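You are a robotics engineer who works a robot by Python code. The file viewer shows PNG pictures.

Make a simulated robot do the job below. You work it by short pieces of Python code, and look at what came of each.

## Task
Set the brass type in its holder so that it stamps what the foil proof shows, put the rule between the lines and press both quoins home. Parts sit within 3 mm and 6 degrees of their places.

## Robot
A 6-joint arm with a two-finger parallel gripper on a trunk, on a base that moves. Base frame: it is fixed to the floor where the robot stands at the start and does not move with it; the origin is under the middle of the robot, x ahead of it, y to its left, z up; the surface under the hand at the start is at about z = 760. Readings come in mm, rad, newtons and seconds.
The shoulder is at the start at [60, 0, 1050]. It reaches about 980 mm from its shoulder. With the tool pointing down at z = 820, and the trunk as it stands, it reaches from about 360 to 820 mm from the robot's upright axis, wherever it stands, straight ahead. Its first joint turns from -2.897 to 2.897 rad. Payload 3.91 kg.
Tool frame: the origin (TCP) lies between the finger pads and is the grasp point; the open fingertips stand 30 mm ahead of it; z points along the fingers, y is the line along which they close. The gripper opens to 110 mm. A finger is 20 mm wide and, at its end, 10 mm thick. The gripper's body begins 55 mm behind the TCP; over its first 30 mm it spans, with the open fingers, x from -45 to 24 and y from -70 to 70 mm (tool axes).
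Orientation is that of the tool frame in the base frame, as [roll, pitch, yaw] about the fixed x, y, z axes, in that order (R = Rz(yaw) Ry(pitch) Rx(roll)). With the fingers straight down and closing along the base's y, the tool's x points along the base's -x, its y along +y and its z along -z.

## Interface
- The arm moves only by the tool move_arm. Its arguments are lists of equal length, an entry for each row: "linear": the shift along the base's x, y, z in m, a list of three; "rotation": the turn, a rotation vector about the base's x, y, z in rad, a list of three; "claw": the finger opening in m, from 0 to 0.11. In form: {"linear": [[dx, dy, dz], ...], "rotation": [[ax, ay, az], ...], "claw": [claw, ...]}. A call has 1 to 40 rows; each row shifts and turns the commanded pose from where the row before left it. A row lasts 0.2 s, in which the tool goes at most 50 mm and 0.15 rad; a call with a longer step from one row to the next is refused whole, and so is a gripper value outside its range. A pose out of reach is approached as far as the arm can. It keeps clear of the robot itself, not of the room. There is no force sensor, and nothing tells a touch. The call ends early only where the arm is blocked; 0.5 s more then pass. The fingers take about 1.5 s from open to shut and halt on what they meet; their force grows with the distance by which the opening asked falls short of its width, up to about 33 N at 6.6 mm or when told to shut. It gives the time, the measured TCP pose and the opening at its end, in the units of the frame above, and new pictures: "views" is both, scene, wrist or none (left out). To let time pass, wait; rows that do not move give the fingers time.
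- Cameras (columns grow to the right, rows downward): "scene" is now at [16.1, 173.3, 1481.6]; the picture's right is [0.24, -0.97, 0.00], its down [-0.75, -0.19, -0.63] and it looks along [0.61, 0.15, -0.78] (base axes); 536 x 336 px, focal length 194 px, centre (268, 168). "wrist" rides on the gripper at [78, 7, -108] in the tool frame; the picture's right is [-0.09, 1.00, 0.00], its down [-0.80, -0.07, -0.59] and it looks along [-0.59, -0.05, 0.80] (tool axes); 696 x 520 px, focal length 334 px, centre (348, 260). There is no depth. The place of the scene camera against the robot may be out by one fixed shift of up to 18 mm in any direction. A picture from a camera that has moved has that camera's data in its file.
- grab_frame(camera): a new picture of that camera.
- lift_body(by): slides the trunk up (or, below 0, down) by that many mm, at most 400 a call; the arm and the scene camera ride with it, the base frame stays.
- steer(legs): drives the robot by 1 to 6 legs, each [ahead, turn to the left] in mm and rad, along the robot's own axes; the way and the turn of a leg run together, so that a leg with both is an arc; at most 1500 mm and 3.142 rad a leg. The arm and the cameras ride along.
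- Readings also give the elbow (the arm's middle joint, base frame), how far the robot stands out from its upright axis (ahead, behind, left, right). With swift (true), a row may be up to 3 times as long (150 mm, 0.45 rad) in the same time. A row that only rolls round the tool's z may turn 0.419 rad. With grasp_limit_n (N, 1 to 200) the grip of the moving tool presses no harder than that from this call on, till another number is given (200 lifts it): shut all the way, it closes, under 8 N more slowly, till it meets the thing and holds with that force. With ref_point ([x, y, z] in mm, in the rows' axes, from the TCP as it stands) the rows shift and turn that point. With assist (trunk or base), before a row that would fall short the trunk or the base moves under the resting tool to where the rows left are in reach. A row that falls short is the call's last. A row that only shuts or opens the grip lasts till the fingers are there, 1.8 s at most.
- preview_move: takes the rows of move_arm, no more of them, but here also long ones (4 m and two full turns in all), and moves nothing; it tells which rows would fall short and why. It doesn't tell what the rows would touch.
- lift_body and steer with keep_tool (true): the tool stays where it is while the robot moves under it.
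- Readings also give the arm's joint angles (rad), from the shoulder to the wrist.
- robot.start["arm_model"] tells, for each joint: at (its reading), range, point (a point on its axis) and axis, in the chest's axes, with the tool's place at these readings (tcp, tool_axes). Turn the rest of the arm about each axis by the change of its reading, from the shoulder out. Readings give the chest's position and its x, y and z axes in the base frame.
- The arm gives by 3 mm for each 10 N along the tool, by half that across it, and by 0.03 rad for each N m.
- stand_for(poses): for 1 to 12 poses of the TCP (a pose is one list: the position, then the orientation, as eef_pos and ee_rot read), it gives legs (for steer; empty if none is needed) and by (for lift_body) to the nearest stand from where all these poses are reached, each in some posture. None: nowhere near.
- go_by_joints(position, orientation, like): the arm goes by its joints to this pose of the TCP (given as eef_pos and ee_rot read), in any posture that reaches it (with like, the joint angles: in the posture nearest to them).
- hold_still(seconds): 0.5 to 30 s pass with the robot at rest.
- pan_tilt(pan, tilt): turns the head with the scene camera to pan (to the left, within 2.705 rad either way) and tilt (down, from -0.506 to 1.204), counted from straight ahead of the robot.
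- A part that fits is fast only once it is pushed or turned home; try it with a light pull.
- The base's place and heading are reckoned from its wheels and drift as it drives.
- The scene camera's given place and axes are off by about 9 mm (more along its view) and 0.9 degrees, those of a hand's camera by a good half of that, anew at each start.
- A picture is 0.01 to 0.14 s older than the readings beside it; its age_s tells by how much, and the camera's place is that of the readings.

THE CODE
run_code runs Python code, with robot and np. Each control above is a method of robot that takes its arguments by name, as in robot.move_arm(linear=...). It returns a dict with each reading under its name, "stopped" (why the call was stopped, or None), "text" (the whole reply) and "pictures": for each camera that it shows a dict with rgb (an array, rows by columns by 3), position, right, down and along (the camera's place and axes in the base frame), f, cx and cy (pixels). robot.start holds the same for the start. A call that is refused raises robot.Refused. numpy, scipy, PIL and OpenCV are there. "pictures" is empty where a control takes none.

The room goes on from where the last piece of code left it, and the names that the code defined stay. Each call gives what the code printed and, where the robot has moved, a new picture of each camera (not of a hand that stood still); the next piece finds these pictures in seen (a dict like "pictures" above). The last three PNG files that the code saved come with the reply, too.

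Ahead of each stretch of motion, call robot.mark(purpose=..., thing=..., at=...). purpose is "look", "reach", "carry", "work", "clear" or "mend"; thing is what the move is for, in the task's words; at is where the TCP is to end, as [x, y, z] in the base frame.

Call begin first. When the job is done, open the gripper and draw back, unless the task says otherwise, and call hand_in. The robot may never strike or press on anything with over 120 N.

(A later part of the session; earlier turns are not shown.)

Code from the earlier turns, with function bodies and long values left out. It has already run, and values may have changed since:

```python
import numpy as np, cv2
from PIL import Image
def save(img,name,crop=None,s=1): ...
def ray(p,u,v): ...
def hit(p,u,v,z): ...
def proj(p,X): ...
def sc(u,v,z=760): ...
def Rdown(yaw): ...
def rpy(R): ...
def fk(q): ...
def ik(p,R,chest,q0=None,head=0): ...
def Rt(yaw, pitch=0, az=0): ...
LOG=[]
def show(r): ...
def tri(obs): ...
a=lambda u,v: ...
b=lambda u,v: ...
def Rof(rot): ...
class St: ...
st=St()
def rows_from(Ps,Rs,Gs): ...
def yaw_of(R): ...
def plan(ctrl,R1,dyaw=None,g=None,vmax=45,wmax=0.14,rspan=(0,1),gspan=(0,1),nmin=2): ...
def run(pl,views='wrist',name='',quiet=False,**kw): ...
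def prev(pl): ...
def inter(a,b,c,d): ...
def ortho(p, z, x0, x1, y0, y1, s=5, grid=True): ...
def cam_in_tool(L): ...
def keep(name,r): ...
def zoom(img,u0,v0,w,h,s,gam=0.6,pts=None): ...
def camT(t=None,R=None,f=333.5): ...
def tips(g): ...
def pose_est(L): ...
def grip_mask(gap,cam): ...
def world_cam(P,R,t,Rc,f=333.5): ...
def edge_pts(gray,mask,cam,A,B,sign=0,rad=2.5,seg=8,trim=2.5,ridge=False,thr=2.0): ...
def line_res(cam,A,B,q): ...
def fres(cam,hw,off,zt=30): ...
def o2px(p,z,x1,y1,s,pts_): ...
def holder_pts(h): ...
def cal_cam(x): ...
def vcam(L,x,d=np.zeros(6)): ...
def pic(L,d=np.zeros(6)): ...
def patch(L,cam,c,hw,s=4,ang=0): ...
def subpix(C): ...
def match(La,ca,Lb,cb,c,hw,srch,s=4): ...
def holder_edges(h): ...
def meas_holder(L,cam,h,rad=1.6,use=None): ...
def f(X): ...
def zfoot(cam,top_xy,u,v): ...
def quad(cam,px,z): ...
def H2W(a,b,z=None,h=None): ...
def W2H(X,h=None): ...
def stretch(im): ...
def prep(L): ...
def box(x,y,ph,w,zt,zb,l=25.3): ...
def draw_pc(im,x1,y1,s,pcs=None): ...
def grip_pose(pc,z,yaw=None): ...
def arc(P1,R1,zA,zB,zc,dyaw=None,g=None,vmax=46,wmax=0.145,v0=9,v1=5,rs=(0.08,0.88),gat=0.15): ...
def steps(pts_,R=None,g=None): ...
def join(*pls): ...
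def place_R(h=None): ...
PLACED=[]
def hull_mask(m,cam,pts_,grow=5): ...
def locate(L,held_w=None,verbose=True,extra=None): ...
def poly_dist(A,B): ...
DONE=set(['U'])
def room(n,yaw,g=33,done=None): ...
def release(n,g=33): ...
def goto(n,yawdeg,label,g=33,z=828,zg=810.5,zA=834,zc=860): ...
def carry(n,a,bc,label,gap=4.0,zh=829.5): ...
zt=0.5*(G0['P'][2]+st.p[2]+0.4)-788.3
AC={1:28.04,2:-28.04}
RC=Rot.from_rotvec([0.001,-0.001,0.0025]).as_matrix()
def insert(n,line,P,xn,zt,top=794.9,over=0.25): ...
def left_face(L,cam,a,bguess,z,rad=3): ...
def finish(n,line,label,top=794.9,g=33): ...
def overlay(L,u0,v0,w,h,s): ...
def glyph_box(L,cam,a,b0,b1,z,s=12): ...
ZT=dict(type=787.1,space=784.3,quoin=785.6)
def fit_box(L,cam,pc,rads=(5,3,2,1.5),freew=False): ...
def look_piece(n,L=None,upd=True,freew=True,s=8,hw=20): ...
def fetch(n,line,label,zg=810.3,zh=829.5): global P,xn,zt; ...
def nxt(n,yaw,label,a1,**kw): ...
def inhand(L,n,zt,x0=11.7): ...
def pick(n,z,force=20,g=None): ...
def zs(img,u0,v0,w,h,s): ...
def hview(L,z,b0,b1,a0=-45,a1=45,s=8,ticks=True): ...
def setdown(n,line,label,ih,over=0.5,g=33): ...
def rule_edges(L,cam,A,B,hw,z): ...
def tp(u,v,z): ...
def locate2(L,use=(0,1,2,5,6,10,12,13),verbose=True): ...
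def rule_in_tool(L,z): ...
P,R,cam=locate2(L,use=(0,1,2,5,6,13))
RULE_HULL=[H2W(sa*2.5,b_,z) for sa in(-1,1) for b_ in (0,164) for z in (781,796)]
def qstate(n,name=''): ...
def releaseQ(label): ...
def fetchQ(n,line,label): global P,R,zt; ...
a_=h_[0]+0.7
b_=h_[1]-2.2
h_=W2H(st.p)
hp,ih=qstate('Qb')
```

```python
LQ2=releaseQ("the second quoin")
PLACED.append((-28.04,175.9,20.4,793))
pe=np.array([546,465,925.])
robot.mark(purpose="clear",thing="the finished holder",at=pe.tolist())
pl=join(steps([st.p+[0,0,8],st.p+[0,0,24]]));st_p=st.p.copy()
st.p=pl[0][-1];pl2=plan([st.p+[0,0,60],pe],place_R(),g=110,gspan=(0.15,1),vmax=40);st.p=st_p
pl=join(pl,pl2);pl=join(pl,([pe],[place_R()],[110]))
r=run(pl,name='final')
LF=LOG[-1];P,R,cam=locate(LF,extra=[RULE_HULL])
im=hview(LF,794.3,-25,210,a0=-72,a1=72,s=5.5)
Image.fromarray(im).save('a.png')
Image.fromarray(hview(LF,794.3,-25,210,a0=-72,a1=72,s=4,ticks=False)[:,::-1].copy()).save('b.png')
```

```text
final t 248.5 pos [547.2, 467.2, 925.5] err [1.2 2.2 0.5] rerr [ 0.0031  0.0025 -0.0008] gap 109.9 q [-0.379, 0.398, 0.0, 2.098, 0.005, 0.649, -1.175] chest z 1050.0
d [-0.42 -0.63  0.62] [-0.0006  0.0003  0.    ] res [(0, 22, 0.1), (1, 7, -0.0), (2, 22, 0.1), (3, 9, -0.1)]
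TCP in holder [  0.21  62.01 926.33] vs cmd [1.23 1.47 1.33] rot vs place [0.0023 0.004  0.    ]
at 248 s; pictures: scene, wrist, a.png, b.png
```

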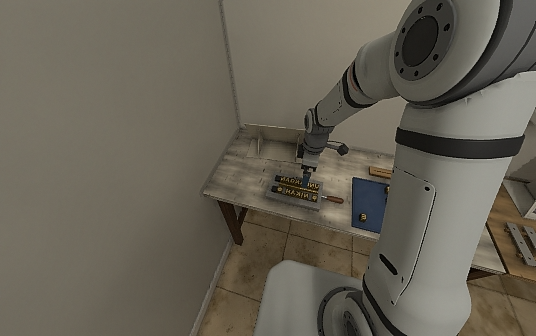

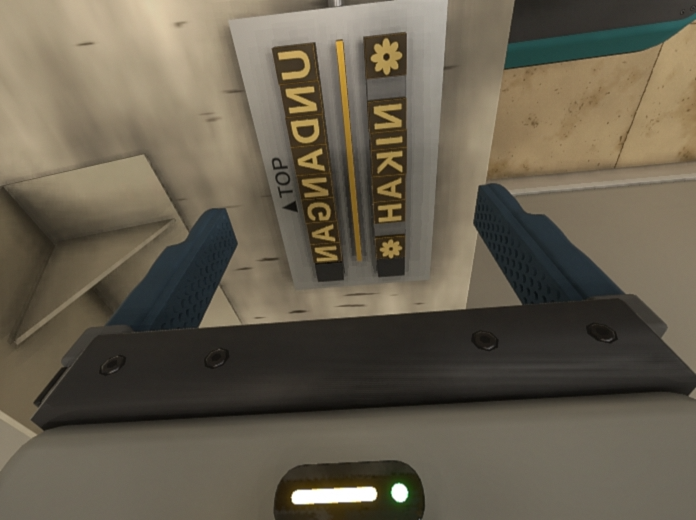

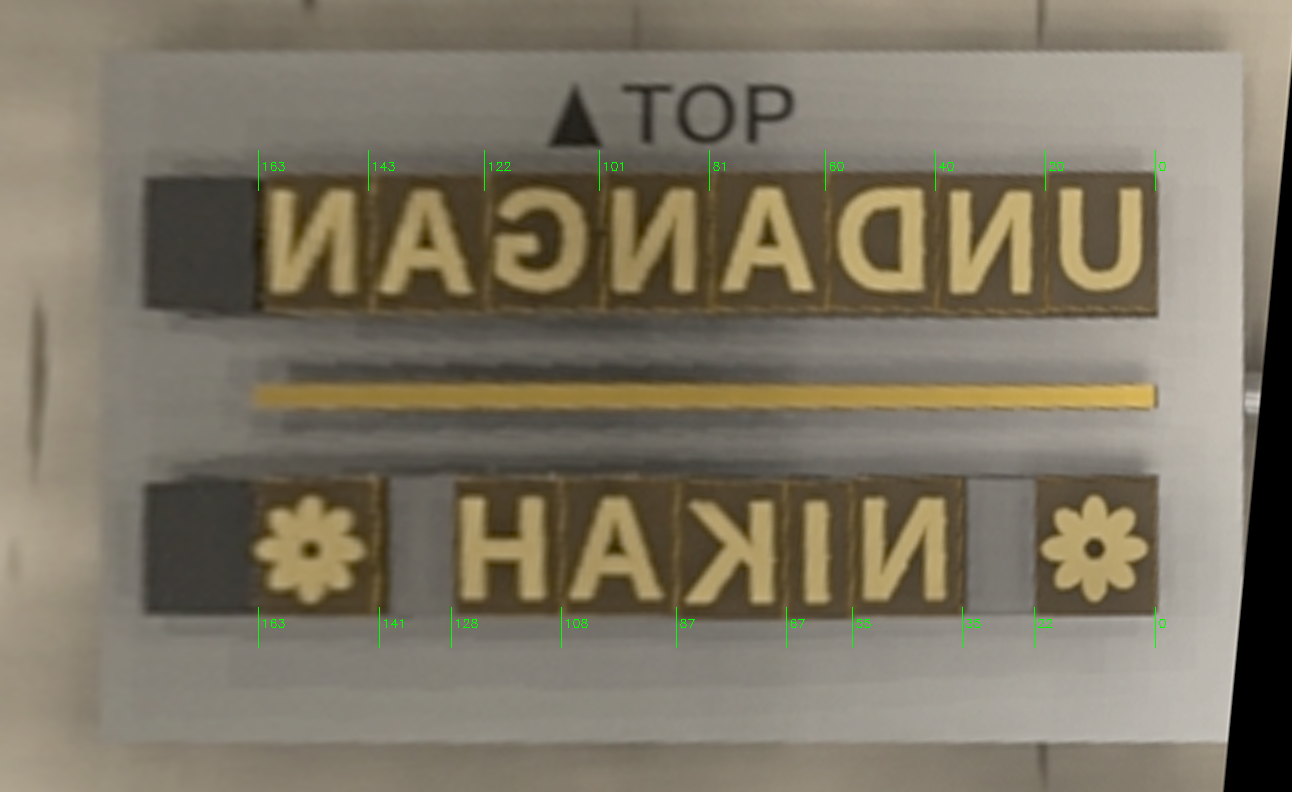

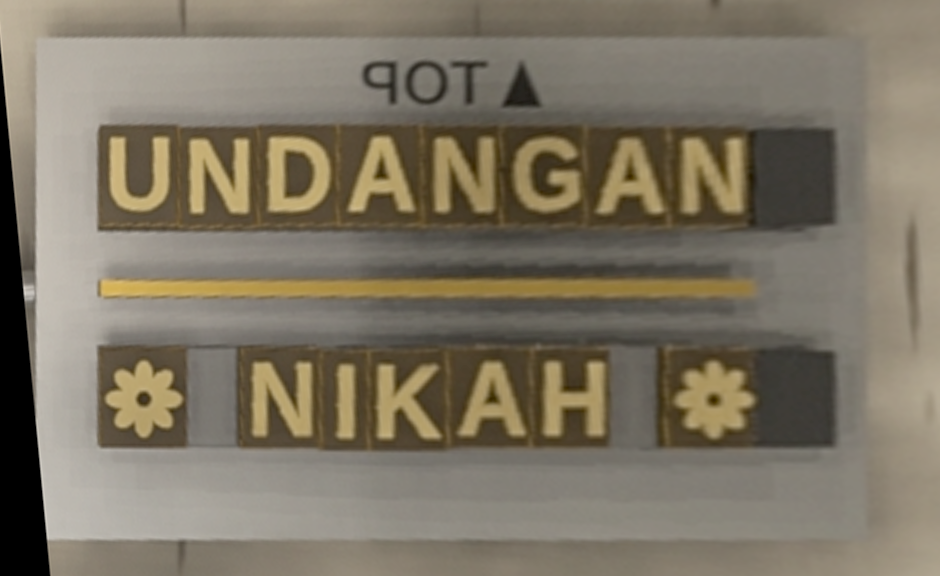

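Request:
hand_in()

```text
Handed in.
```

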